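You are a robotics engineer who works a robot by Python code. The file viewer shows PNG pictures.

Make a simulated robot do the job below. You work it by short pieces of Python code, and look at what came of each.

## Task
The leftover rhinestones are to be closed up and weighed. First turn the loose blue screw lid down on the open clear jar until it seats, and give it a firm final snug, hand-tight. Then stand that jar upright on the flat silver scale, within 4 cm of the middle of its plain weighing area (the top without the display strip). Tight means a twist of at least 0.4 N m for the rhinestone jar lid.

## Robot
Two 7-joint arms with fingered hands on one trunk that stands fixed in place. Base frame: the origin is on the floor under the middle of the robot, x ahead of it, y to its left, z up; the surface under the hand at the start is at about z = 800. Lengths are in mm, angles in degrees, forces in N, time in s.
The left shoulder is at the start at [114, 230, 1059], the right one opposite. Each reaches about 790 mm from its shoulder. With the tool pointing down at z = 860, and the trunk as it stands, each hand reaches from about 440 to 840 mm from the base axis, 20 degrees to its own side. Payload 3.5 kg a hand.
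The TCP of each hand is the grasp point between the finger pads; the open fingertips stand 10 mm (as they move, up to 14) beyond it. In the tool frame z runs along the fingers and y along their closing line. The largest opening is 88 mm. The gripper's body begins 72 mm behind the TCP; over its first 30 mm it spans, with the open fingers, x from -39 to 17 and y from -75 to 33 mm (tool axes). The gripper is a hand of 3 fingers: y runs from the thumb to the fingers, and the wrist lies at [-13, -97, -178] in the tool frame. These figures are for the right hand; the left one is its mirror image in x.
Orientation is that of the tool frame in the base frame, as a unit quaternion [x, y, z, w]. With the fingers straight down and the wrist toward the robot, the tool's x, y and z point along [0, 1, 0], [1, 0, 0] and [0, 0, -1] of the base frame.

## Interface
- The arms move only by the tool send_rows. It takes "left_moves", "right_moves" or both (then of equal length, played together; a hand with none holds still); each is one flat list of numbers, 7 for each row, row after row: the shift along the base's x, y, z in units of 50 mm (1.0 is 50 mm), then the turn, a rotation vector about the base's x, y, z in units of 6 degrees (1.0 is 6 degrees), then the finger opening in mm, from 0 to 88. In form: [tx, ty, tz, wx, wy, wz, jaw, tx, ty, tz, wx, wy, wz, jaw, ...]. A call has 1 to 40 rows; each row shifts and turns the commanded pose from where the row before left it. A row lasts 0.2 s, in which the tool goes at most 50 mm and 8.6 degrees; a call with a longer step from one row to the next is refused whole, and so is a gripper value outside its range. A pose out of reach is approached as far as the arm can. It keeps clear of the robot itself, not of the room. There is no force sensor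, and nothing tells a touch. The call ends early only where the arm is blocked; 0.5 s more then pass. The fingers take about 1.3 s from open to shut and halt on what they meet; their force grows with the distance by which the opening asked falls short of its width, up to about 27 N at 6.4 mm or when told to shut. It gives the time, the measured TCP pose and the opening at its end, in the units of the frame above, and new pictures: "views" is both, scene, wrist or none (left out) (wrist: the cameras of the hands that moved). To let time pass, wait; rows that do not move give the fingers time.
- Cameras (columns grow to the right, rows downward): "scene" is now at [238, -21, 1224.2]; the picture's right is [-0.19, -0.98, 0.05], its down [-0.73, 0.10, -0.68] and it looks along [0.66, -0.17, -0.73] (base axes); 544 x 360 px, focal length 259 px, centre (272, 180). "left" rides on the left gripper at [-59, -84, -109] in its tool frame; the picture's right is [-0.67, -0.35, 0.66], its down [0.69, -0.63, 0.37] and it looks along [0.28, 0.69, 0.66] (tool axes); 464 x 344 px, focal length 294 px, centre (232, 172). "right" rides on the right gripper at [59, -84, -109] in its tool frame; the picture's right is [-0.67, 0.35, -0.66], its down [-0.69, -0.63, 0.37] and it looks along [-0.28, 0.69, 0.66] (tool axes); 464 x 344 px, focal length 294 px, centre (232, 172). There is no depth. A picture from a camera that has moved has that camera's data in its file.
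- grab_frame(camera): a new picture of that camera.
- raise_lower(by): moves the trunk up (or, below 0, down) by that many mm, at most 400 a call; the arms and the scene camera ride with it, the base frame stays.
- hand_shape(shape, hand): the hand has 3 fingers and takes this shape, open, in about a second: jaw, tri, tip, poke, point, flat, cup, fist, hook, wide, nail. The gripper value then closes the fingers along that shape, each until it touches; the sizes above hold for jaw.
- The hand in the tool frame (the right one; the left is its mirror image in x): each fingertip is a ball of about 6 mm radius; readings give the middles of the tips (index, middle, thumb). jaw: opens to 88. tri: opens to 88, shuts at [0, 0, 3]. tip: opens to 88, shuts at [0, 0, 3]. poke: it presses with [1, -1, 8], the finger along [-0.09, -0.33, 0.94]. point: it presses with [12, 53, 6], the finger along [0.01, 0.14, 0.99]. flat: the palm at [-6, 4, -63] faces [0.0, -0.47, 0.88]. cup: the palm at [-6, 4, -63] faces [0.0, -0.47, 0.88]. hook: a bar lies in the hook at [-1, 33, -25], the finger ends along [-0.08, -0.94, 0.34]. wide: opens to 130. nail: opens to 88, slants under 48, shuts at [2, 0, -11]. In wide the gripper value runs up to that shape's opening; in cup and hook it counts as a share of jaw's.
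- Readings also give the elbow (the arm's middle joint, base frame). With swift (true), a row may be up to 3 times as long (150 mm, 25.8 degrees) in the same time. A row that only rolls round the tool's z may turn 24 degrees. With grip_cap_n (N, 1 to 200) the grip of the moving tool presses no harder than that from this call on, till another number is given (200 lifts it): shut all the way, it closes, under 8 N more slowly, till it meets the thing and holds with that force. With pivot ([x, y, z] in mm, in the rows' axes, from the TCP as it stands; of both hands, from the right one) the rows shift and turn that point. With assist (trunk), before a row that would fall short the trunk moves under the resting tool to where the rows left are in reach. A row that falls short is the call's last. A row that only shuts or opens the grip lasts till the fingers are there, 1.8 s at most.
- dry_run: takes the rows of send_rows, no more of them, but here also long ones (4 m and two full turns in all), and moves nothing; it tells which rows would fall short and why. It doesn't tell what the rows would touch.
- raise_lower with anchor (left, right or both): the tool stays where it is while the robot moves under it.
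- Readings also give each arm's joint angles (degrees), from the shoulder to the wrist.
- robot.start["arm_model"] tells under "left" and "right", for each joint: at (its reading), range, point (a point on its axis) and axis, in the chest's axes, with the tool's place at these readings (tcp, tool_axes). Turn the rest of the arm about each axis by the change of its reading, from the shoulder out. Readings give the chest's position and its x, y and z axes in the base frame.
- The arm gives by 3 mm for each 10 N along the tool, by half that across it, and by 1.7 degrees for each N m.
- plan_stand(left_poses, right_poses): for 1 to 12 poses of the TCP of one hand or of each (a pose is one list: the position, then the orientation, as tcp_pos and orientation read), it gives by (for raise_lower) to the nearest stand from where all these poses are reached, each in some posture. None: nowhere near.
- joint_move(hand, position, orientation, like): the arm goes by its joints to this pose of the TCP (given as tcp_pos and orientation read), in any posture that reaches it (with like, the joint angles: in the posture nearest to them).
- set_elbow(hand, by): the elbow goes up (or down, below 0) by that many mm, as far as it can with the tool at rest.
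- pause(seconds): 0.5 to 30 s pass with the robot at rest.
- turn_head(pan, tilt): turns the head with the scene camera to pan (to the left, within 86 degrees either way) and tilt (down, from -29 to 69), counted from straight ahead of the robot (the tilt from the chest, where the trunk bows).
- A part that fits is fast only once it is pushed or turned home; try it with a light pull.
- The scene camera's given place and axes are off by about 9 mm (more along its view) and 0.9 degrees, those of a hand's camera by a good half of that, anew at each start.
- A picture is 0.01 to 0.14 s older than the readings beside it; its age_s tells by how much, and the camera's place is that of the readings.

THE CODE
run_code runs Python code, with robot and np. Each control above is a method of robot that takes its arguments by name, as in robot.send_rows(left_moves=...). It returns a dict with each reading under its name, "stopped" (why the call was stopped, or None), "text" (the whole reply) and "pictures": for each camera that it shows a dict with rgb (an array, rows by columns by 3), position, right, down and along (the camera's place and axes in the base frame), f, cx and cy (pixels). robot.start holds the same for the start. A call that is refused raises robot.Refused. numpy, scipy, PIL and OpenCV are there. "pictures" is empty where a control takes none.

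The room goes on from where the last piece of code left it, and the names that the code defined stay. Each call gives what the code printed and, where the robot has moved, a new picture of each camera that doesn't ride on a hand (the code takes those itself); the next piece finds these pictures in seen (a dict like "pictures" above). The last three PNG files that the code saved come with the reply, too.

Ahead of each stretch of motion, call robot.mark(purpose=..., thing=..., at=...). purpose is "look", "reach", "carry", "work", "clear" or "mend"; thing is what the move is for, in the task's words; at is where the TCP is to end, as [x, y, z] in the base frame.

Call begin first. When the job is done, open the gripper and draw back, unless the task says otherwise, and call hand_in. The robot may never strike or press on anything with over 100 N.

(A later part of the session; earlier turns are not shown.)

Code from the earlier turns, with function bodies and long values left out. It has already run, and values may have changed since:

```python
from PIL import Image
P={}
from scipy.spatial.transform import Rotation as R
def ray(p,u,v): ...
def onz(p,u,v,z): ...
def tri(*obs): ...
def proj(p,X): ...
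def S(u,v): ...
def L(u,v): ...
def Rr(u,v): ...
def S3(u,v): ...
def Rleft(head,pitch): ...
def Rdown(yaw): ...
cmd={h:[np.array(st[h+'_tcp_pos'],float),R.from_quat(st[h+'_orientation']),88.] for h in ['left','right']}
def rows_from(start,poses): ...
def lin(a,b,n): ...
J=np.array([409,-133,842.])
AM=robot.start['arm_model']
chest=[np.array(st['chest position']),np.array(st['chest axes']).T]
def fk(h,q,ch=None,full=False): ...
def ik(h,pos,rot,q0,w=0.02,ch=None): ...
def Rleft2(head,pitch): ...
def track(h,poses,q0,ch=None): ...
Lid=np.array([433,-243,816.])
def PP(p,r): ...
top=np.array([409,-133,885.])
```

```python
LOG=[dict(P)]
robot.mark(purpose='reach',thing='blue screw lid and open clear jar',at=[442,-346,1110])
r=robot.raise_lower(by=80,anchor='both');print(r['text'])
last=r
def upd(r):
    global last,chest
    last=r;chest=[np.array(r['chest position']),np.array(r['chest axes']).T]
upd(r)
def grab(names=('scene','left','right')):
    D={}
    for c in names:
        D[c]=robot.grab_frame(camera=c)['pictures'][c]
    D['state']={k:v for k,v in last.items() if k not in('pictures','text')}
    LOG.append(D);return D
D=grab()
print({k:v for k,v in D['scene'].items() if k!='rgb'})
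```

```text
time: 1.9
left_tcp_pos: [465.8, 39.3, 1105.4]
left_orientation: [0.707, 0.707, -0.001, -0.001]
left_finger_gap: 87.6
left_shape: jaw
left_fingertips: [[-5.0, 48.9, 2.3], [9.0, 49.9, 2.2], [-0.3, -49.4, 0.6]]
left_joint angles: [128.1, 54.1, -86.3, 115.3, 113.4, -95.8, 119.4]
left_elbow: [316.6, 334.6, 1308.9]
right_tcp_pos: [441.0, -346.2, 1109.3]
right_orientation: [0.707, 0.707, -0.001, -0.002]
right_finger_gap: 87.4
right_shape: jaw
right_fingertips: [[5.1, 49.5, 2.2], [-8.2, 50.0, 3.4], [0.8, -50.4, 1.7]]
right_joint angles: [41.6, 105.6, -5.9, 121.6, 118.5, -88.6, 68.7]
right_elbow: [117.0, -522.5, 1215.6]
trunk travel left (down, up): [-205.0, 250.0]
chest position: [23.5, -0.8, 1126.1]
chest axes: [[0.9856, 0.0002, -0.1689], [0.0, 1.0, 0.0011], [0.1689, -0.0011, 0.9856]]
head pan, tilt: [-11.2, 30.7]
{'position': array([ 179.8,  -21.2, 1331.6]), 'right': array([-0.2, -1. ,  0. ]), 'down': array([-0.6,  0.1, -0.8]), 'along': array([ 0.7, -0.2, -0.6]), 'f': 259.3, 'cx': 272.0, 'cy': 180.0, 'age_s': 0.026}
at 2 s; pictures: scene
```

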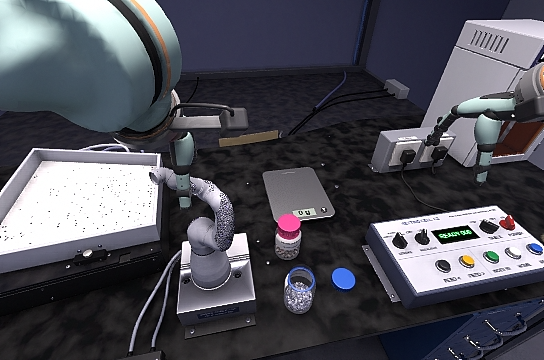

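```python
Image.fromarray(D['scene']['rgb']).resize((1632,1080),Image.BICUBIC).save('s.png')
for h in cmd: cmd[h]=[np.array(last[h+'_tcp_pos'],float),R.from_quat(last[h+'_orientation']),88.]
print(fk('left',last['left_joint angles'])[0],fk('right',last['right_joint angles'])[0])
for F,heads in [(Rleft2,[-20,-10,0,10]),(Rleft,[-20,-30])]:
 for head in heads:
  for pitch in [20,30]:
    r=F(head,pitch);z=r.apply([0,0,1])
    pre=(J-z*70,r,88);g=(J,r,88)
    poses=lin(cmd['left'],pre,16)+lin(pre,g,4)
    d=robot.dry_run(left_moves=rows_from(cmd['left'],poses))
    tr=track('left',poses,last['left_joint angles'])
    print(F.__name__,head,pitch,'wrist',J+r.apply([13,-97,-178]),d['text'].split('\n')[0][:150]);print('   ',tr[-1][0],round(max(e for q,e in tr),1),fk('left',tr[-1][0],full=True)[2][3])
for y0,y1 in [(60,135),(60,150),(60,170)]:
    a=(Lid+[0,0,60],Rdown(y0),70);b=(Lid,Rdown(y0),70);c=(np.array([409,-133,920.]),Rdown(y1),50);e=(top,Rdown(y1),50)
    poses=lin(cmd['right'],a,8)+lin(a,b,2)+lin(b,c,8)+lin(c,e,1)+[(e[0],Rdown(y),50) for y in np.linspace(y1,-30,19)[1:]]
    d=robot.dry_run(right_moves=rows_from(cmd['right'],poses));print(y0,y1,d['text'].split('\n')[0])
    tr=track('right',poses,last['right_joint angles'])
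    for i in [9,18,24,30,36]: print('   ',i,tr[i][0],round(tr[i][1],1),fk('right',tr[i][0],full=True)[2][3])
```

```text
[ 462.    40.8 1107.9] [ 438.  -344.7 1111.6]
Rleft2 -20 20 wrist [289.2  13.8 915.1] every row is in reach
    [ 117.6    1.9 -135.6  111.2    3.1  -85.3  102.1] 0.0 [ 353.   103.8 1180. ]
Rleft2 -20 30 wrist [303.4   8.7 942.3] every row is in reach
    [ 110.    14.7 -123.7  112.7   -1.9  -64.    82.7] 0.0 [ 377.2  171.6 1166.7]
Rleft2 -10 20 wrist [265.5  -9.2 915.1] every row is in reach
    [ 120.3   -4.2 -133.9  110.6   21.2  -93.2  106.5] 0.0 [ 335.8   72.7 1181. ]
Rleft2 -10 30 wrist [280.4 -11.8 942.3] every row is in reach
    [ 114.     7.8 -124.5  112.5   14.5  -76.6   90.4] 0.0 [ 365.4  132.4 1175.4]
Rleft2 0 20 wrist [246.2 -36.  915.1] every row is in reach
    [ 121.5   -8.6 -130.6  108.3   37.1  -98.6  108.6] 0.0 [ 322.1   52.  1177.5]
Rleft2 0 30 wrist [261.3 -36.  942.3] every row is in reach
    [ 116.2    2.1 -123.2  110.7   30.2  -86.    96.2] 0.0 [ 352.6  102.1 1176.6]
Rleft2 10 20 wrist [231.8 -65.7 915.1] every row is in reach
    [ 121.6  -12.  -127.1  104.2   51.3 -102.9  109.3] 0.0 [ 311.3   37.4 1170.8]
Rleft2 10 30 wrist [246.7 -63.1 942.3] every row is in reach
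    [ 117.4   -2.7 -120.9  107.3   44.7  -93.4  100.5] 0.0 [ 340.5   78.7 1173.5]
Rleft -20 20 wrist [ 214.5 -165.4  890.7] left hand would fall short: row 5, 6, 7, 8, 9, 10, 11, 12, 13, 14, 15, 16 (row 5: joint 7 at its end (1 is at the shoulder); short by 11.0 mm and 3.0 
    [ 170.   -23.  -146.8   94.4  161.9  -23.8  172. ] 236.4 [ 153.4  -30.9 1286.7]
Rleft -20 30 wrist [ 224.9 -169.2  919.7] left hand would fall short: row 5, 6, 7, 8, 9, 10, 11, 12, 13, 14, 15, 16 (row 5: joint 7 at its end (1 is at the shoulder); short by 5.0 mm and 1.0 d
    [ 170.   -23.  -144.    93.8  161.7  -28.8  172. ] 191.6 [ 152.4  -31.6 1286. ]
Rleft -30 20 wrist [ 211.8 -131.1  890.7] left hand would fall short: row 5, 6, 7, 8, 9, 10, 11, 12, 13, 14, 15, 16 (row 5: joint 7 at its end (1 is at the shoulder); short by 4.0 mm and 1.0 d
    [  9.6 -19.7 -57.4  88.3 -53.8 -87.3 172. ] 24.3 [ 70.3 114.6 845.4]
Rleft -30 30 wrist [ 221.4 -136.7  919.7] left hand would fall short: row 6, 7, 8, 9, 10, 11, 12, 13, 14, 15, 16 (row 6: joint 7 at its end (1 is at the shoulder); short by 16.0 mm and 5.0 deg
    [ 170.   -23.  -143.3   94.4  153.1  -23.4  172. ] 183.8 [ 152.1  -31.8 1285.8]
60 135 right hand would fall short: row 37 (row 37: joint 7 at its end (1 is at the shoulder); short by 1.0 mm and 4.0 degrees; another posture of the arm reaches the last pose; with assist the robot looks for a place from which the rows are in reach)
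    9 [ 21.3  57.9 -17.  114.9  96.7 -77.3  -3.8] 0.0 [ 152.3 -482.7  961.9]
    18 [  56.9   46.7  -39.9  101.4  143.7 -118.8  -34.3] 0.0 [ 299.2 -401.9 1003.1]
    24 [ 40.9  52.4 -28.1 121.5 106.9 -90.5   5. ] 0.0 [ 236.1 -445.8  974.6]
    30 [  38.7   48.9  -33.3  137.6   73.  -107.9   78.2] 0.0 [ 230.9 -433.5  953.9]
    36 [ 110.3   50.  -108.6  132.6   90.7 -101.8  172. ] 10.4 [ 353.  -341.3 1220.8]
60 150 right hand would fall short: row 37 (row 37: joint 7 at its end (1 is at the shoulder); short by 1.0 mm and 4.0 degrees; another posture of the arm reaches the last pose; with assist the robot looks for a place from which the rows are in reach)
    9 [ 21.3  57.9 -17.  114.9  96.7 -77.3  -3.8] 0.0 [ 152.3 -482.7  961.9]
    18 [  61.7   44.7  -44.8   97.4  151.8 -128.4  -40.7] 0.0 [ 315.9 -386.2 1014.5]
    24 [ 43.1  51.4 -28.9 117.6 114.5 -94.3  -4.6] 0.0 [ 245.5 -439.7  976.6]
    30 [  37.7   49.3  -31.5  136.8   74.3 -104.1   70.5] 0.0 [ 226.6 -436.6  953.6]
    36 [ 110.3   50.  -108.5  132.6   90.7 -101.8  172. ] 10.4 [ 353.  -341.5 1220.6]
60 170 right hand would fall short: row 37 (row 37: joint 7 at its end (1 is at the shoulder); short by 0.0 mm and 5.0 degrees; another posture of the arm reaches the last pose; with assist the robot looks for a place from which the rows are in reach)
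    9 [ 21.3  57.9 -17.  114.9  96.7 -77.3  -3.8] 0.0 [ 152.3 -482.7  961.9]
    18 [  74.9   46.6  -63.    94.   158.5 -127.   -60.3] 0.0 [ 342.5 -373.1 1067.7]
    24 [ 58.5  61.8 -49.7 113.1 125.8 -80.1 -25.9] 0.0 [ 273.3 -455.3 1051.3]
    30 [ 50.7  64.3 -47.7 136.2  72.3 -81.4  66.5] 0.0 [ 246.2 -471.8 1037. ]
    36 [ 111.1   49.8 -109.4  132.5   90.5 -100.9  172. ] 10.4 [ 352.9 -339.2 1224. ]
at 2 s; pictures: scene, s.png
```

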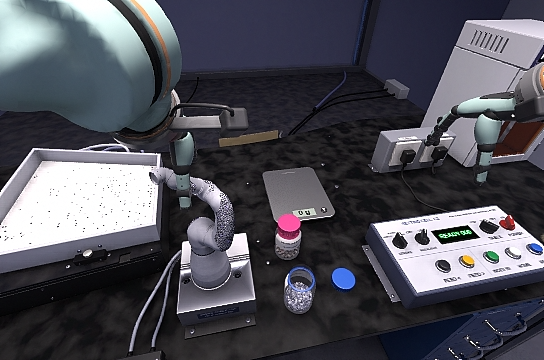

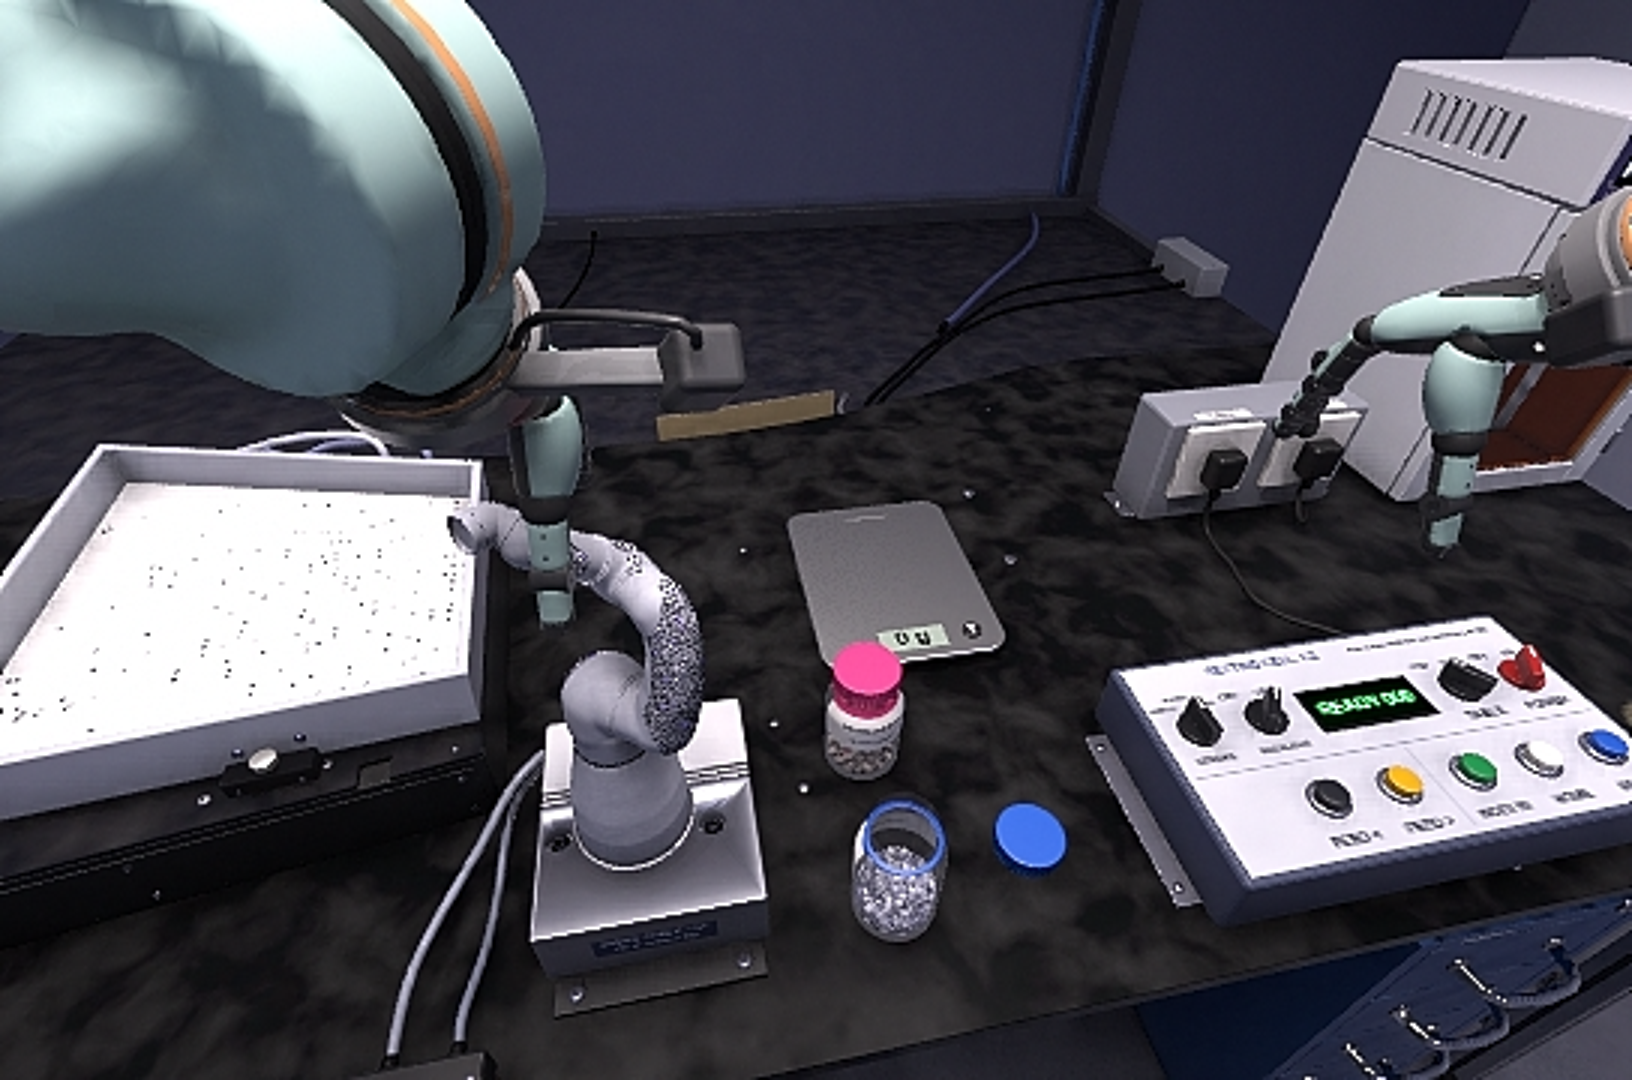

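```python
s0,s1=LOG[0]['scene'],LOG[1]['scene']
def t3(a,b): return tri((s0,a[0]/3-.33,a[1]/3-.33),(s1,b[0]/3-.33,b[1]/3-.33))
print('tip',t3((293,252),(462,532)))
print('link bottom',t3((640,612),(668,750)))
print('link top',t3((590,330),(625,550)))
print('shoulder',t3((545,530),(603,690)))
print('screw',t3((697,716),(713,826)),t3((503,735),(559,844)))
print('flange screws',t3((736,877),(744,961)),t3((530,914),(577,995)))
print('corner',t3((766,803),(768,898)))
print('ring',t3((939,734),(904,836)),'lid',t3((1082,733),(1030,837)),'pink',t3((891,530),(867,667)))
def ease(n,acc=0.3):
    t=(np.arange(n)+.5)/n;v=np.minimum(1,np.minimum(t,1-t)/acc+0.1);s=np.cumsum(v);return s/s[-1]
def bez(pts,s):
    pts=[np.array(p,float) for p in pts]
    while len(pts)>1: pts=[a+(b-a)*s for a,b in zip(pts[:-1],pts[1:])]
    return pts[0]
def curve(a,b,n,ctrl=(),acc=0.3,rs=(0,1),js=(0,1)):
    rv=(b[1]*a[1].inv()).as_rotvec();ss=np.linspace(0,1,200)
    pp=np.array([bez([a[0],*ctrl,b[0]],s) for s in ss]);Ls=np.r_[0,np.cumsum(np.linalg.norm(np.diff(pp,axis=0),axis=1)+1e-9)];Ls/=Ls[-1]
    out=[]
    for s in ease(n,acc):
        p=np.array([np.interp(s,Ls,pp[:,k]) for k in range(3)])
        u=np.clip((s-rs[0])/(rs[1]-rs[0]),0,1);w=np.clip((s-js[0])/(js[1]-js[0]),0,1)
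        out.append((p,R.from_rotvec(rv*u)*a[1],a[2]+(b[2]-a[2])*w))
    return out
def steps(h,poses):
    a=np.array(rows_from(cmd[h],poses)).reshape(-1,7)
    return round(np.linalg.norm(a[:,:3],axis=1).max()*50,1),round(np.linalg.norm(a[:,3:6],axis=1).max()*6,1)
RL=Rleft2(-10,25);zL=RL.apply([0,0,1])
preL=(J-zL*75,RL,88)
pl=curve(cmd['left'],preL,19,ctrl=[(340,-95,1090)],acc=0.25)
preR=(np.array([433,-243,885.]),Rdown(65),76)
pr=curve(cmd['right'],preR,19,ctrl=[(436,-255,1020)],acc=0.25)
print(steps('left',pl),steps('right',pr))
print(robot.dry_run(left_moves=rows_from(cmd['left'],pl),right_moves=rows_from(cmd['right'],pr))['text'])
for (p,r,j),(q,e) in list(zip(pl,track('left',pl,last['left_joint angles'])))[::2]:
    print(p,'fing',p+r.apply([0,62,0]),'thumb',p+r.apply([0,-57,0]),'wrist',p+r.apply([13,-97,-178]),'elb',fk('left',q,full=True)[2][3])
```

```text
tip (array([ 448.6,   69.2, 1122.3]), [0.8, 0.8])
link bottom (array([ 412.8,   -2.9, 1004. ]), [0.1, 0.1])
link top (array([ 491.9,    7. , 1068.1]), [2.3, 2.3])
shoulder (array([ 440.9,   26.6, 1021.2]), [0.5, 0.5])
screw (array([ 348.5,  -20.1, 1038.3]), [0.7, 0.7]) (array([431.4,  67.5, 903.4]), [0.5, 0.5])
flange screws (array([400.4, -31.2, 770.7]), [0.8, 0.8]) (array([382.6,  70.6, 815.6]), [1.1, 1.1])
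corner (array([464.7, -57.2, 717.4]), [0.2, 0.2])
ring (array([ 422.9, -141.6,  860.7]), [0.2, 0.2]) lid (array([ 434.5, -245.3,  808.9]), [1.6, 1.6]) pink (array([ 537.1, -141.5,  896.4]), [1.1, 1.1])
(np.float64(22.5), np.float64(7.5)) (np.float64(16.6), np.float64(4.3))
every row is in reach
left fingertips at the last pose, as now bent (base frame): [[332.0, -168.0, 870.0], [338.0, -170.0, 882.0], [350.0, -71.0, 875.0]]
right fingertips at the last pose, as now bent (base frame): [[448.0, -196.0, 885.0], [461.0, -201.0, 884.0], [411.0, -288.0, 885.0]]
[ 462.7   35.9 1105. ] fing [ 524.6   34.7 1105.6] thumb [ 405.7   37.1 1104.4] wrist [ 364.1   49.  1282.1] elb [ 314.9  330.3 1310.8]
[ 446.9   18.9 1101.8] fing [ 508.2   11.  1106.3] thumb [ 390.5   26.2 1097.6] wrist [ 338.    33.2 1272.7] elb [ 317.3  316.2 1315.2]
[ 420.2  -10.6 1091. ] fing [ 478.   -30.4 1101.2] thumb [ 367.     7.7 1081.5] wrist [ 294.8    9.1 1249.6] elb [ 322.7  286.  1320. ]
[ 394.   -40.8 1070.6] fing [ 444.9  -73.  1085.1] thumb [ 347.2  -11.1 1057.3] wrist [ 254.1  -10.5 1214.7] elb [ 329.7  246.4 1318. ]
[ 372.7  -67.  1041.1] fing [ 413.9 -110.3 1057.5] thumb [ 334.8  -27.2 1026.1] wrist [ 222.7  -22.  1170.5] elb [ 337.2  204.2 1304.9]
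[ 357.5  -87.9 1004.4] fing [ 386.9 -140.1 1020.2] thumb [330.4 -39.8 989.9] wrist [ 202.5  -25.1 1119.8] elb [ 344.   166.2 1280.4]
[ 348.  -103.2  963.3] fing [ 364.3 -161.7  976.1] thumb [333.  -49.5 951.6] wrist [ 193.6  -20.8 1066.5] elb [ 347.6  135.5 1251.5]
[ 343.2 -113.9  919.9] fing [ 346.  -175.4  927.4] thumb [340.7 -57.4 913.1] wrist [ 194.9  -11.4 1013.5] elb [ 344.6  108.  1227.3]
[ 342.1 -119.4  887.5] fing [ 335.2 -181.   889.9] thumb [348.4 -62.8 885.3] wrist [201.4  -2.6 976.1] elb [ 338.3   87.2 1211.8]
[ 342.1 -121.2  873.7] fing [ 331.3 -182.3  873.7] thumb [352.  -65.1 873.7] wrist [205.4   1.4 960.7] elb [ 334.8   78.4 1205. ]
at 2 s; pictures: scene
```

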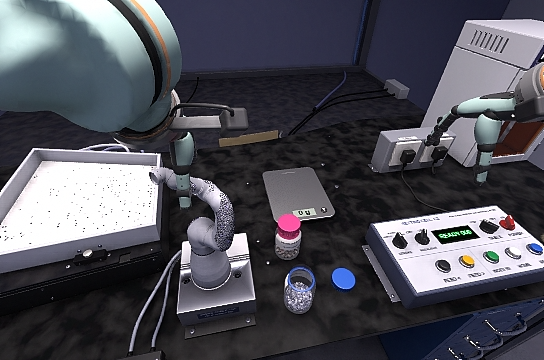

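```python
def crop(p,box,k,name):
    im=Image.fromarray(p['rgb']).crop(box);im=im.resize((im.width*k,im.height*k),Image.BICUBIC);im.save(name);return im
crop(s0,(80,50,260,270),5,'a.png');crop(LOG[1]['left'],(180,150,440,340),5,'b.png');crop(s1,(130,150,270,300),7,'c.png')
```

```text
at 2 s; pictures: a.png, b.png, c.png
```

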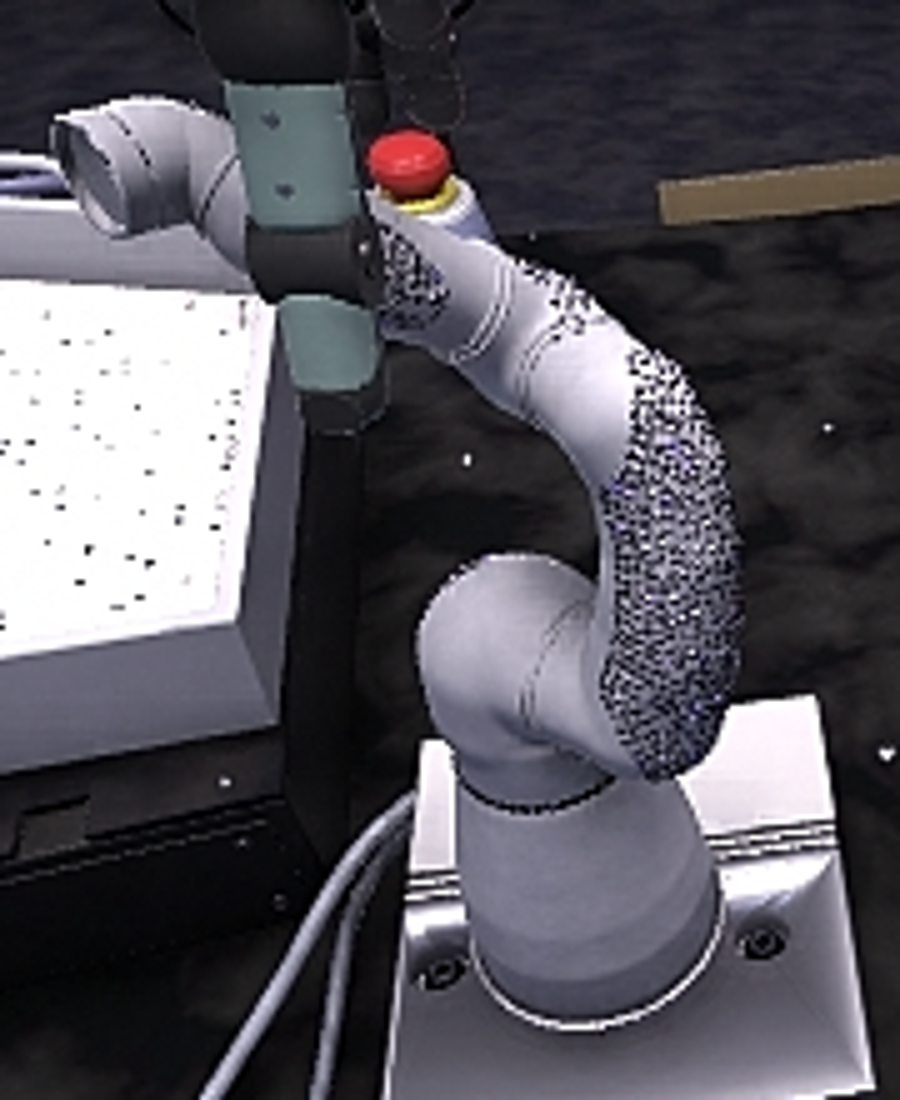

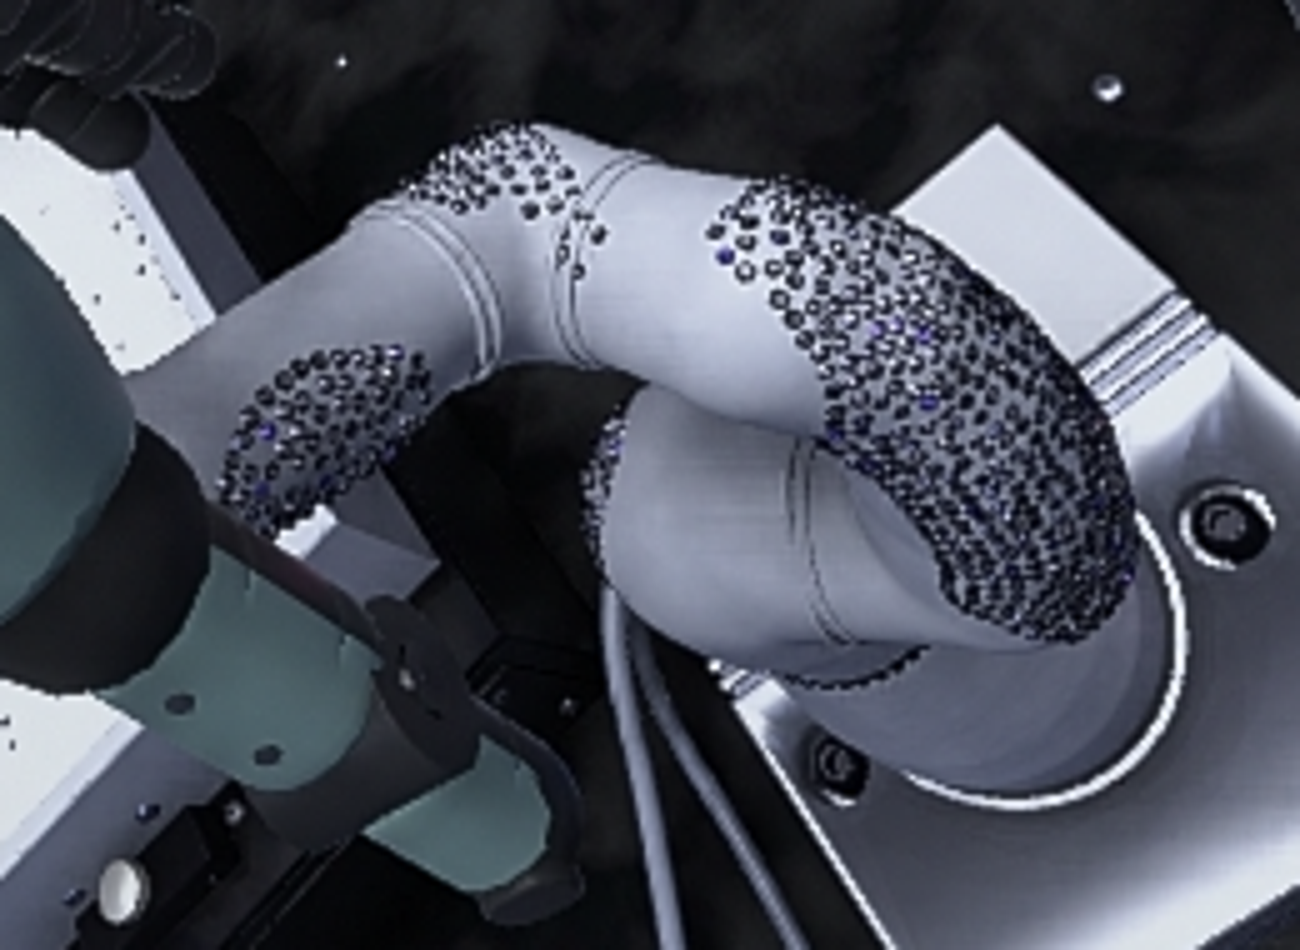

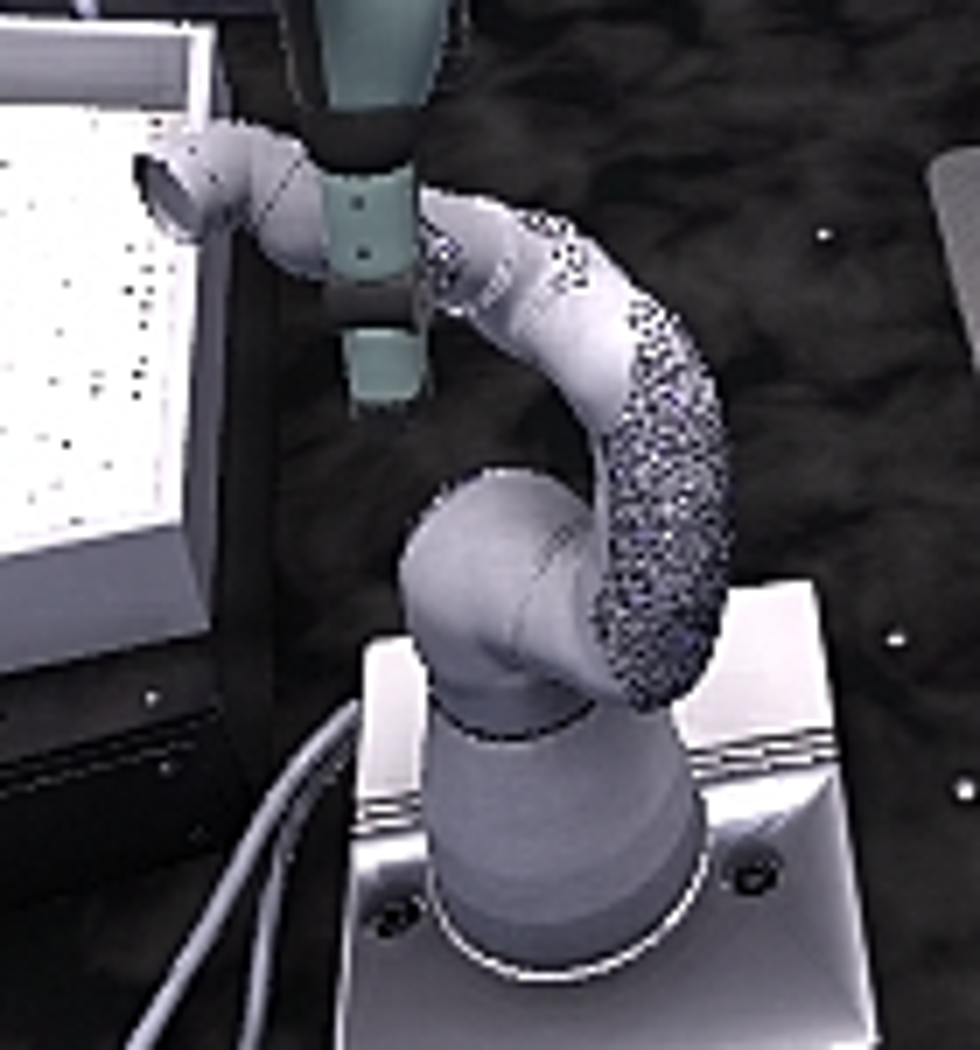

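```python
A=lambda u,v:(s0,80+u/5-.4,50+v/5-.4)
B=lambda u,v:(LOG[1]['left'],180+u/5-.4,150+v/5-.4)
C=lambda u,v:(s1,130+u/7-.43,150+v/7-.43)
print('patch corner',tri(A(632,355),B(712,230),C(633,305)))
print('seam2',tri(A(545,350),B(570,260),C(535,300)))
print('seam1',tri(A(492,315),B(460,270),C(495,285)))
print('patch2 end',tri(A(448,295),B(430,375),C(458,262)))
print('link low',tri(A(670,720),B(1060,590),C(660,650)))
print('shoulder',tri(A(510,645),B(720,520),C(495,560)))
print('thumb',tri(A(335,400),B(520,850),C(385,385)),'should be',np.array(last['left_tcp_pos'])+[-50,0,0])
```

```text
patch corner (array([ 463.7,   -3.6, 1072.8]), [2.0, 6.6, 4.8])
seam2 (array([ 477.6,   14.9, 1065.5]), [2.2, 4.7, 3.3])
seam1 (array([ 479.8,   23.7, 1072.4]), [2.0, 6.5, 6.1])
patch2 end (array([ 461.2,   27. , 1091. ]), [2.0, 5.1, 3.1])
link low (array([437.9,   0.6, 990.7]), [3.8, 9.5, 6.0])
shoulder (array([476.5,  37.9, 982.6]), [2.3, 7.5, 5.2])
thumb (array([ 416.5,   36.8, 1101.7]), [1.8, 4.3, 3.2]) should be [ 415.8   39.3 1105.4]
at 2 s; pictures: none, as the robot has not moved
```

```python
o,d1=ray(*B(430,295));_,d2=ray(*B(170,450));n=np.cross(d1,d2)
for nm,ob in [('seam1',A(470,305)),('mid',A(380,265)),('wrist',A(225,205)),('wrist2',C(290,205)),('tip',A(100,175)),('tipC',C(170,195))]:
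    oo,dd=ray(*ob);t=((o-oo)@n)/(dd@n);print(nm,oo+dd*t,'px/mm',259/t)
```

```text
seam1 [ 481.4   25.9 1075.1] px/mm 0.8953566533338586
mid [ 476.5   39.3 1087.7] px/mm 0.9205819107074655
wrist [ 471.3   60.6 1103.7] px/mm 0.9421074590403243
wrist2 [ 474.9   56.  1096.3] px/mm 0.6723119453497317
tip [ 471.6   78.4 1109.9] px/mm 0.9301214189373076
tipC [ 478.9   78.5 1098.5] px/mm 0.6604907994960297
at 2 s; pictures: none, as the robot has not moved
```

```python
caps=[((482,24,850),(482,24,910),38),((482,24,910),(480,35,985),28),((480,35,985),(442,0,990),20),((442,0,990),(455,-5,1055),20),((455,-5,1055),(485,18,1066),17),((485,18,1066),(473,58,1100),16),((473,58,1100),(473,80,1106),16)]
def segd(p,a,b):
    a=np.array(a,float);b=np.array(b,float);t=np.clip((p-a)@(b-a)/((b-a)@(b-a)),0,1);return np.linalg.norm(p-a-t*(b-a))
def handpts(h):
    m=1 if h=='right' else -1
    pts=[((5,50,2),8),((-9,50,3),8),((0,-50,1),8),((8,50,-28),12),((-12,50,-28),12),((0,-45,-30),12),((0,-38,-65),18),((8,30,-60),12),((-12,30,-60),12),((-11,5,-87),28),((-11,-47,-95),28),((59,-84,-112),22),((-13,-70,-140),45),((-13,-97,-178),60)]
    return [(np.array([m*p[0],p[1],p[2]],float),r) for p,r in pts]
def clear(h,poses):
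    out=[]
    for p,r,j in poses:
        out.append(round(min(segd(p+r.apply(x),a,b)-rr-rc for x,rr in handpts(h) for a,b,rc in caps)))
    return out
pl=curve(cmd['left'],preL,24,ctrl=[(466,15,1185),(370,-115,1200),(335,-112,1020)],acc=0.2,rs=(0.1,1))
pr=curve(cmd['right'],preR,24,ctrl=[(436,-255,1020)],acc=0.3)
print(steps('left',pl),steps('right',pr))
print(clear('left',[cmd['left']]+pl))
print(robot.dry_run(left_moves=rows_from(cmd['left'],pl),right_moves=rows_from(cmd['right'],pr))['text'])
for (p,r,j),(q,e) in list(zip(pl,track('left',pl,last['left_joint angles'])))[::2]:
    print(p,'fing',p+r.apply([0,62,0]),'wrist',p+r.apply([13,-97,-178]),'elb',fk('left',q,full=True)[2][3])
```

```text
(np.float64(21.5), np.float64(6.3)) (np.float64(13.9), np.float64(3.6))
[17, 18, 21, 27, 36, 53, 69, 82, 85, 88, 92, 97, 103, 106, 105, 103, 102, 102, 104, 109, 116, 120, 118, 117, 116]
every row is in reach
left fingertips at the last pose, as now bent (base frame): [[331.0, -168.0, 870.0], [338.0, -171.0, 882.0], [350.0, -71.0, 875.0]]
right fingertips at the last pose, as now bent (base frame): [[448.0, -196.0, 885.0], [461.0, -201.0, 884.0], [410.0, -288.0, 886.0]]
[ 465.7   37.9 1109.6] fing [ 527.7   37.9 1109.4] wrist [ 369.2   50.9 1287.8] elb [ 313.7  331.5 1311.8]
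[ 462.3   27.5 1128.8] fing [ 524.3   27.5 1128.6] wrist [ 365.8   40.5 1307. ] elb [ 310.1  321.6 1322.3]
[ 446.4   -0.3 1150.8] fing [ 508.1   -5.9 1154. ] wrist [ 341.1   13.3 1323.9] elb [ 306.   297.8 1337.9]
[ 421.6  -34.8 1153.1] fing [ 480.8  -51.2 1161.9] wrist [ 300.8  -17.1 1315.4] elb [ 305.2  268.2 1347. ]
[ 397.   -64.3 1134.7] fing [ 451.2  -91.4 1147.7] wrist [ 262.8  -39.1 1285.1] elb [ 308.3  237.5 1346.8]
[ 377.   -85.4 1103.2] fing [ 424.3 -122.4 1118.7] wrist [ 232.4  -49.5 1241.2] elb [ 315.1  207.9 1337.3]
[ 362.4  -99.3 1065.3] fing [ 400.8 -145.1 1081.7] wrist [ 210.6  -50.2 1191.1] elb [ 324.1  180.1 1319.4]
[ 352.2 -108.2 1024.4] fing [ 380.5 -161.1 1040.1] wrist [ 197.1  -43.9 1138.7] elb [ 333.5  155.  1294.4]
[ 345.6 -113.8  982.3] fing [ 362.9 -171.9  995.4] wrist [ 191.   -33.  1086.4] elb [ 340.8  133.4 1265.9]
[ 342.1 -117.3  939.5] fing [ 348.1 -178.4  948.5] wrist [ 191.9  -19.6 1035.2] elb [ 343.1  113.4 1239.6]
[ 341.3 -119.6  900.3] fing [ 337.1 -181.4  904.2] wrist [198.2  -6.8 990.1] elb [ 340.    93.5 1218.6]
[ 341.9 -120.9  878.1] fing [ 332.2 -182.2  878.8] wrist [204.1   0.1 965.5] elb [ 336.3   81.5 1206.9]
at 2 s; pictures: scene
```

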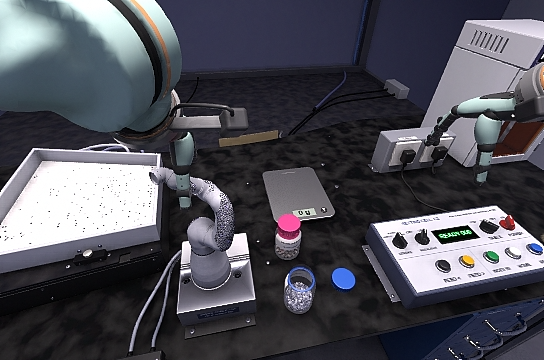

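```python
def go(left=None,right=None,**kw):
    a={}
    if left: a['left_moves']=rows_from(cmd['left'],left)
    if right: a['right_moves']=rows_from(cmd['right'],right)
    r=robot.send_rows(**a,**kw);upd(r)
    for h,ps in (('left',left),('right',right)):
        if ps:
            cmd[h]=[np.array(ps[-1][0],float),ps[-1][1],ps[-1][2]]
    report(r);return r
def report(r):
    print('t',r['time'],'stopped',r['stopped'])
    for h in ('left','right'):
        e=(R.from_quat(r[h+'_orientation'])*cmd[h][1].inv()).as_rotvec(degrees=True)
        print(h,r[h+'_tcp_pos'],'dp',np.array(r[h+'_tcp_pos'])-cmd[h][0],'drot',np.round(e,2).tolist(),'gap',r[h+'_finger_gap'],'q',r[h+'_joint angles'],'elbow',r[h+'_elbow'])
pl=curve(cmd['left'],preL,22,ctrl=[(466,12,1180),(405,-125,1185),(342,-118,1020)],acc=0.2,rs=(0.1,1))
pr=curve(cmd['right'],preR,22,ctrl=[(436,-255,1020)],acc=0.3)
print(steps('left',pl),clear('left',pl))
d=robot.dry_run(left_moves=rows_from(cmd['left'],pl),right_moves=rows_from(cmd['right'],pr))['text'];print(d)
if d.startswith('every'):
    robot.mark(purpose='reach',thing='open clear jar (left hand) and blue screw lid (right hand)',at=[433,-243,885])
    r=go(pl,pr);print(r['text'])
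    D=grab()
    for c in ('left','right'): crop(D[c],(0,0,464,344),3,c+'.png')
```

```text
(np.float64(23.0), np.float64(6.9)) [19, 22, 30, 43, 61, 77, 82, 85, 89, 91, 95, 97, 97, 96, 97, 100, 105, 113, 120, 118, 117, 116]
every row is in reach
left fingertips at the last pose, as now bent (base frame): [[332.0, -168.0, 870.0], [338.0, -170.0, 882.0], [350.0, -71.0, 875.0]]
right fingertips at the last pose, as now bent (base frame): [[448.0, -196.0, 885.0], [461.0, -201.0, 884.0], [410.0, -288.0, 886.0]]
t 7.5 stopped None
left [340.6, -121.9, 875.7] dp [-1.5 -0.7  2. ] drot [0.2, 0.31, -0.09] gap 87.6 q [115.1, 4.9, -120.0, 126.8, 28.2, -101.5, 93.7] elbow [359.2, 112.5, 1174.9]
right [432.0, -243.6, 887.3] dp [-1.  -0.6  2.3] drot [0.15, -0.39, -0.07] gap 73.6 q [27.4, 65.3, -14.2, 119.4, 109.4, -82.8, -0.3] elbow [172.3, -500.9, 1006.1]
time: 7.5
left_tcp_pos: [340.6, -121.9, 875.7]
left_orientation: [0.842, -0.075, 0.533, 0.046]
left_finger_gap: 87.6
left_shape: jaw
left_fingertips: [[-5.0, 48.9, 2.3], [9.0, 49.9, 2.2], [-0.3, -49.4, 0.6]]
left_joint angles: [115.1, 4.9, -120.0, 126.8, 28.2, -101.5, 93.7]
left_elbow: [359.2, 112.5, 1174.9]
right_tcp_pos: [432.0, -243.6, 887.3]
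right_orientation: [0.217, 0.976, 0.002, 0.003]
right_finger_gap: 73.6
right_shape: jaw
right_fingertips: [[6.1, 43.5, 3.1], [-9.8, 44.3, 2.0], [0.6, -45.1, 2.5]]
right_joint angles: [27.4, 65.3, -14.2, 119.4, 109.4, -82.8, -0.3]
right_elbow: [172.3, -500.9, 1006.1]
left joints allow a turn about the tool's z of: [10.0, -120.0]
right joints allow a turn about the tool's z of: [100.0, -240.0]
trunk travel left (down, up): [-205.0, 250.0]
chest position: [22.7, -1.3, 1127.2]
chest axes: [[0.9858, 0.0003, -0.1677], [0.0, 1.0, 0.0017], [0.1677, -0.0017, 0.9858]]
head pan, tilt: [-11.2, 30.7]
at 8 s; pictures: scene, left.png, right.png
```

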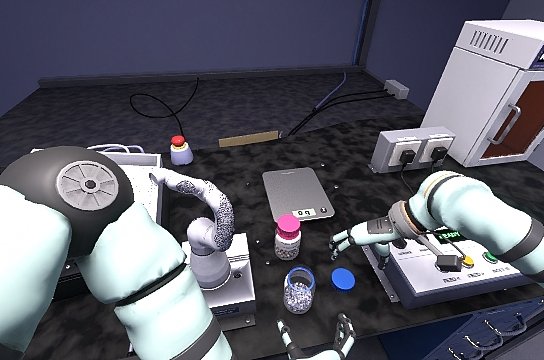

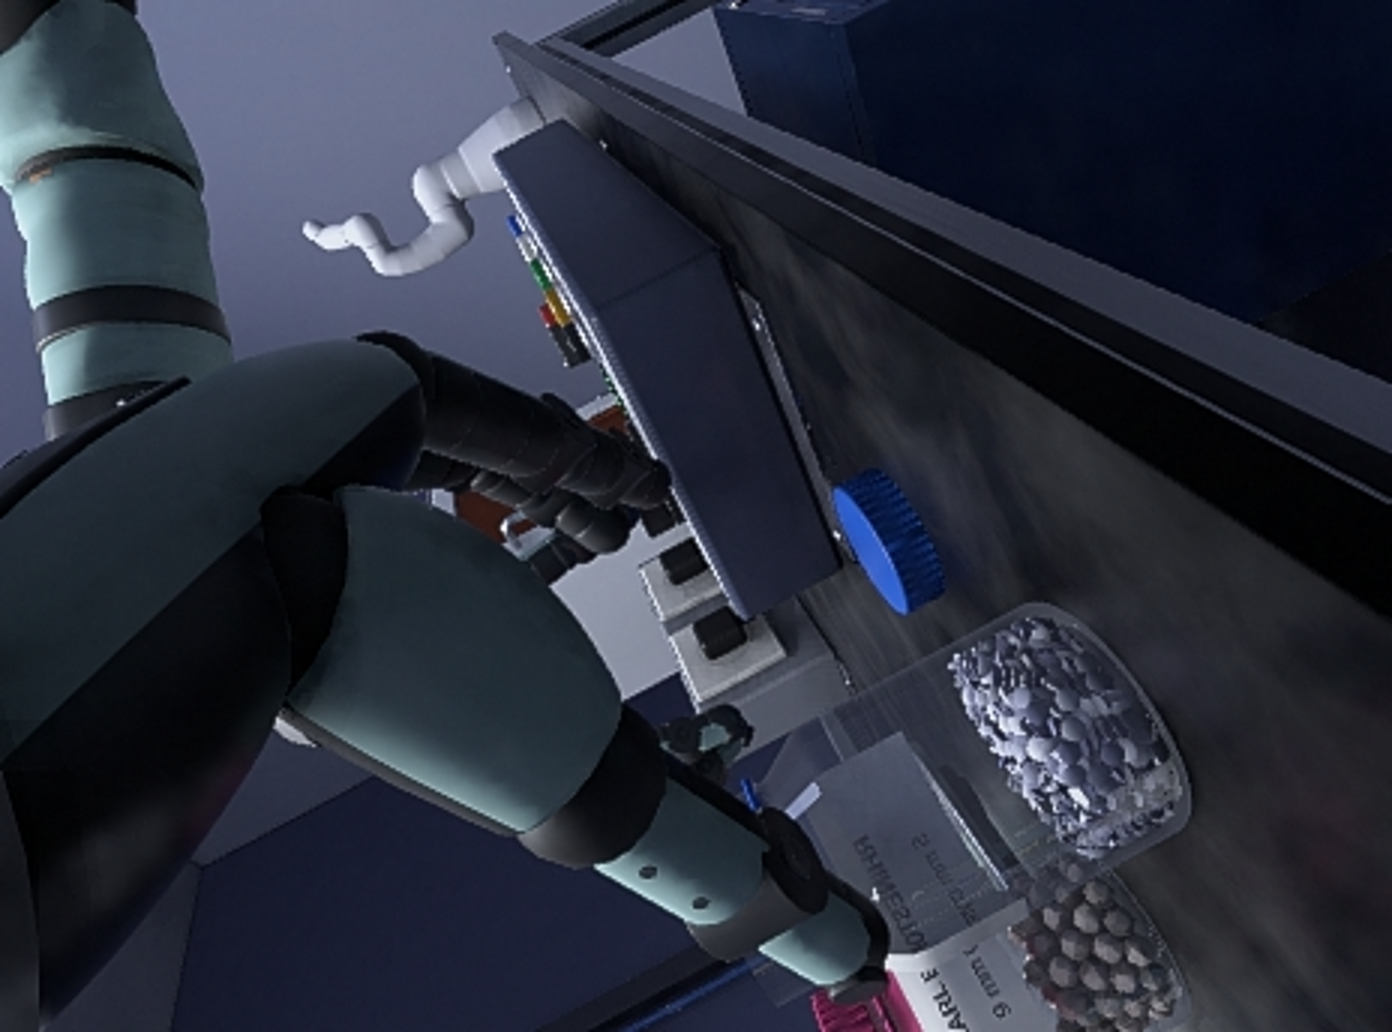

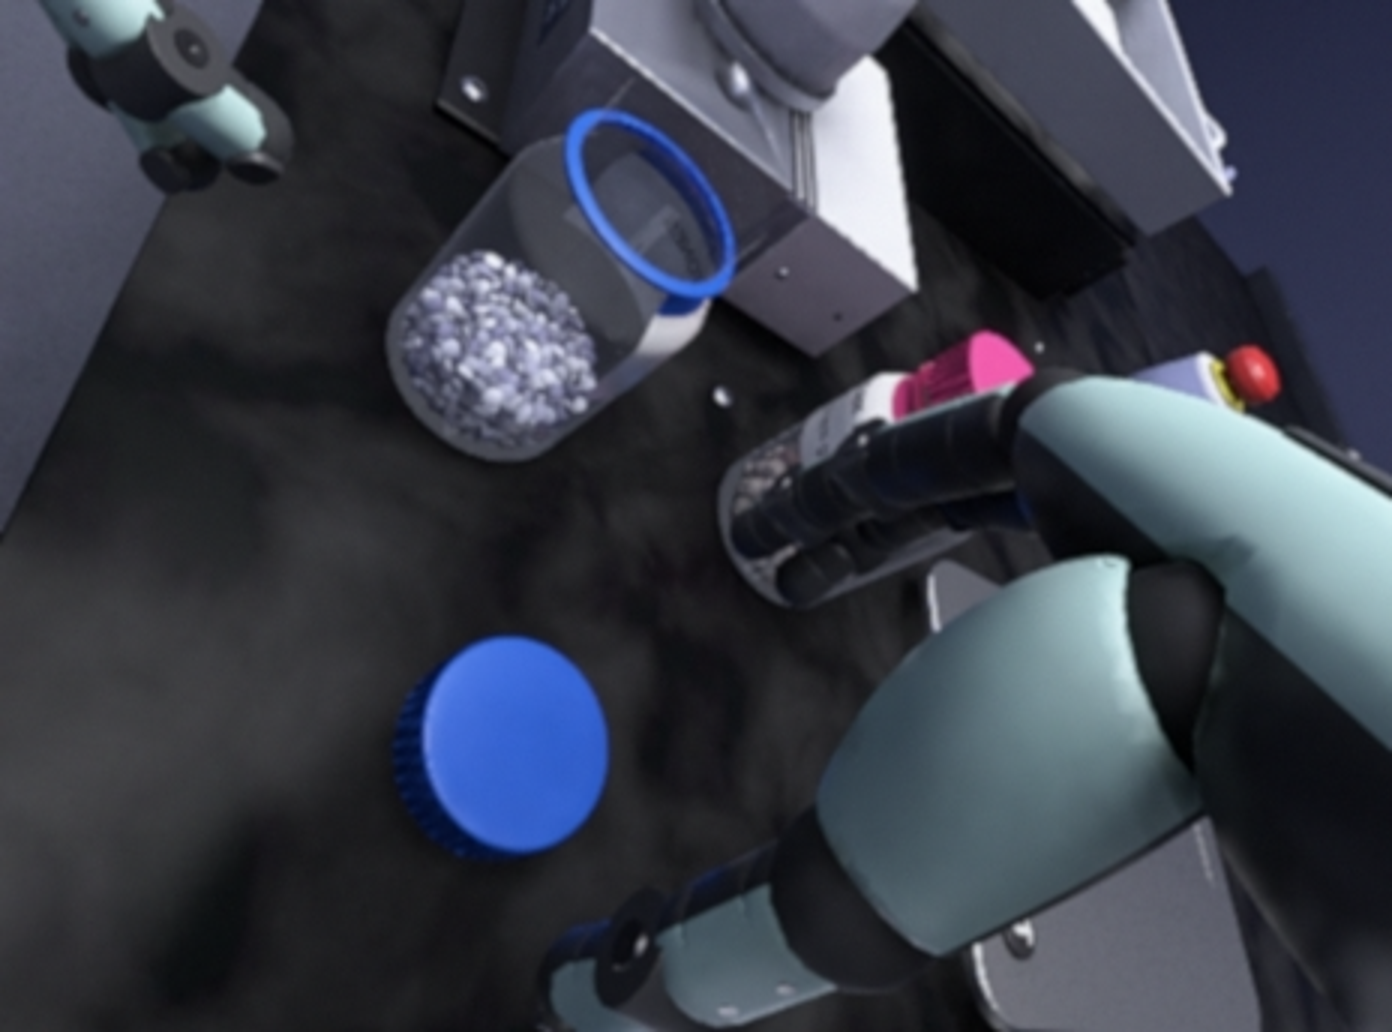

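```python
import cv2
np.set_printoptions(precision=2,suppress=True)
def IM(k): return LOG[int(k[1:])][{'s':'scene','l':'left','r':'right'}[k[0]]]
def f3(u,v): return (u/3-.33,v/3-.33)
def f2(u,v): return (u/2-.25,v/2-.25)
def f5(u,v): return (230+u/5-.4,100+v/5-.4)
def blob(k,uv,w=3):
    g=IM(k)['rgb'].astype(float).mean(2);u,v=int(round(uv[0])),int(round(uv[1]))
    a=g[v-w:v+w+1,u-w:u+w+1];a=np.clip(a-np.median(a)-12,0,None)**.7
    yy,xx=np.mgrid[-w:w+1,-w:w+1];return (u+(a*xx).sum()/a.sum(),v+(a*yy).sum()/a.sum())
PT={
'sA':dict(s0=f5(514,84),r0=f2(402,234),s1=f3(968,493)),
'sB':dict(s0=f5(597,206),r0=f2(354,298),s1=f3(1010,560)),
'sC':dict(s0=f5(77,178),r0=f2(165,46),l0=f2(629,190),s1=f3(743,550)),
'sD':dict(s0=f5(137,502),l0=f2(802,336),s1=f3(773,723)),
'sE':dict(s0=f5(197,626),l0=f2(900,386),s1=f3(804,788),r2=f3(721,397)),
'sF':dict(s0=f3(520,425),l0=f2(497,326),r2=f3(1039,346)),
}
for n in PT:
    for k in PT[n]: PT[n][k]=blob(k,PT[n][k],4 if k[0]!='s' else 3)
PT.update({
'T':dict(s0=f5(529,330),r0=f2(222,291),s1=f3(971,630),r2=f3(1019,936)),
'fscrew':dict(s0=f3(736,877),s1=f3(744,961),r2=f3(473,89)),
'pc1':dict(s0=f3(766,803),s1=f3(768,898),r2=f3(594,30)),
'pc2':dict(s0=f3(729,568),s1=f3(740,701),l0=f2(757,352),r2=f3(917,289)),
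'estop':dict(s0=f3(485,245),l0=f2(385,226),r2=f3(1252,373)),
'b1':dict(s0=f3(1159,635),r0=f2(168,483),s1=f3(1100,747),l2=f3(840,537)),
'b2':dict(s0=f3(1256,797),r0=f2(13,660),s1=f3(1178,888),l2=f3(757,322)),
'bc':dict(s0=f3(1189,543),r0=f2(245,437),s1=f3(1117,669),l2=f3(745,617)),
})
ANG=np.radians(np.arange(0,360,15));DIRS=np.c_[np.cos(ANG),np.sin(ANG)]
def bluemask(k,box,thr=None,up=6):
    a=IM(k)['rgb'][box[1]:box[3],box[0]:box[2]].astype(np.float32)
    a=cv2.resize(a,None,fx=up,fy=up,interpolation=cv2.INTER_CUBIC)
    b=a[...,2]-a[...,0]
    return a,b
def hull(k,box,thr,up=6):
    a,b=bluemask(k,box,up=up);m=(b>thr).astype(np.uint8)
    m=cv2.morphologyEx(m,cv2.MORPH_OPEN,np.ones((5,5),np.uint8))
    cs,_=cv2.findContours(m,cv2.RETR_EXTERNAL,cv2.CHAIN_APPROX_NONE);c=max(cs,key=lambda c:cv2.contourArea(cv2.convexHull(c)))
    vis=np.clip(a,0,255).astype(np.uint8).copy();cv2.drawContours(vis,[c],-1,(255,255,0),1)
    pts=(c[:,0,:]+.5)/up-.5+np.array(box[:2]);return pts,vis
H={};vs=[]
for nm,k,box,thr in [('lid','r2',(120,200,215,295),45),('lid','l2',(265,145,325,215),35),('lid','s0',(340,225,385,270),45),('lid','s2',(325,260,365,300),45),('ring','r2',(180,28,255,110),70),('ring','s0',(290,222,337,267),60),('ring','s2',(280,258,322,300),60)]:
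    H[nm,k],v=hull(k,box,thr);vs.append(cv2.resize(v,(400,400)))
vs.append(vs[0]*0);Image.fromarray(np.vstack([np.hstack(vs[:4]),np.hstack(vs[4:])])).save('a.png')
```

```text
at 8 s; pictures: a.png
```

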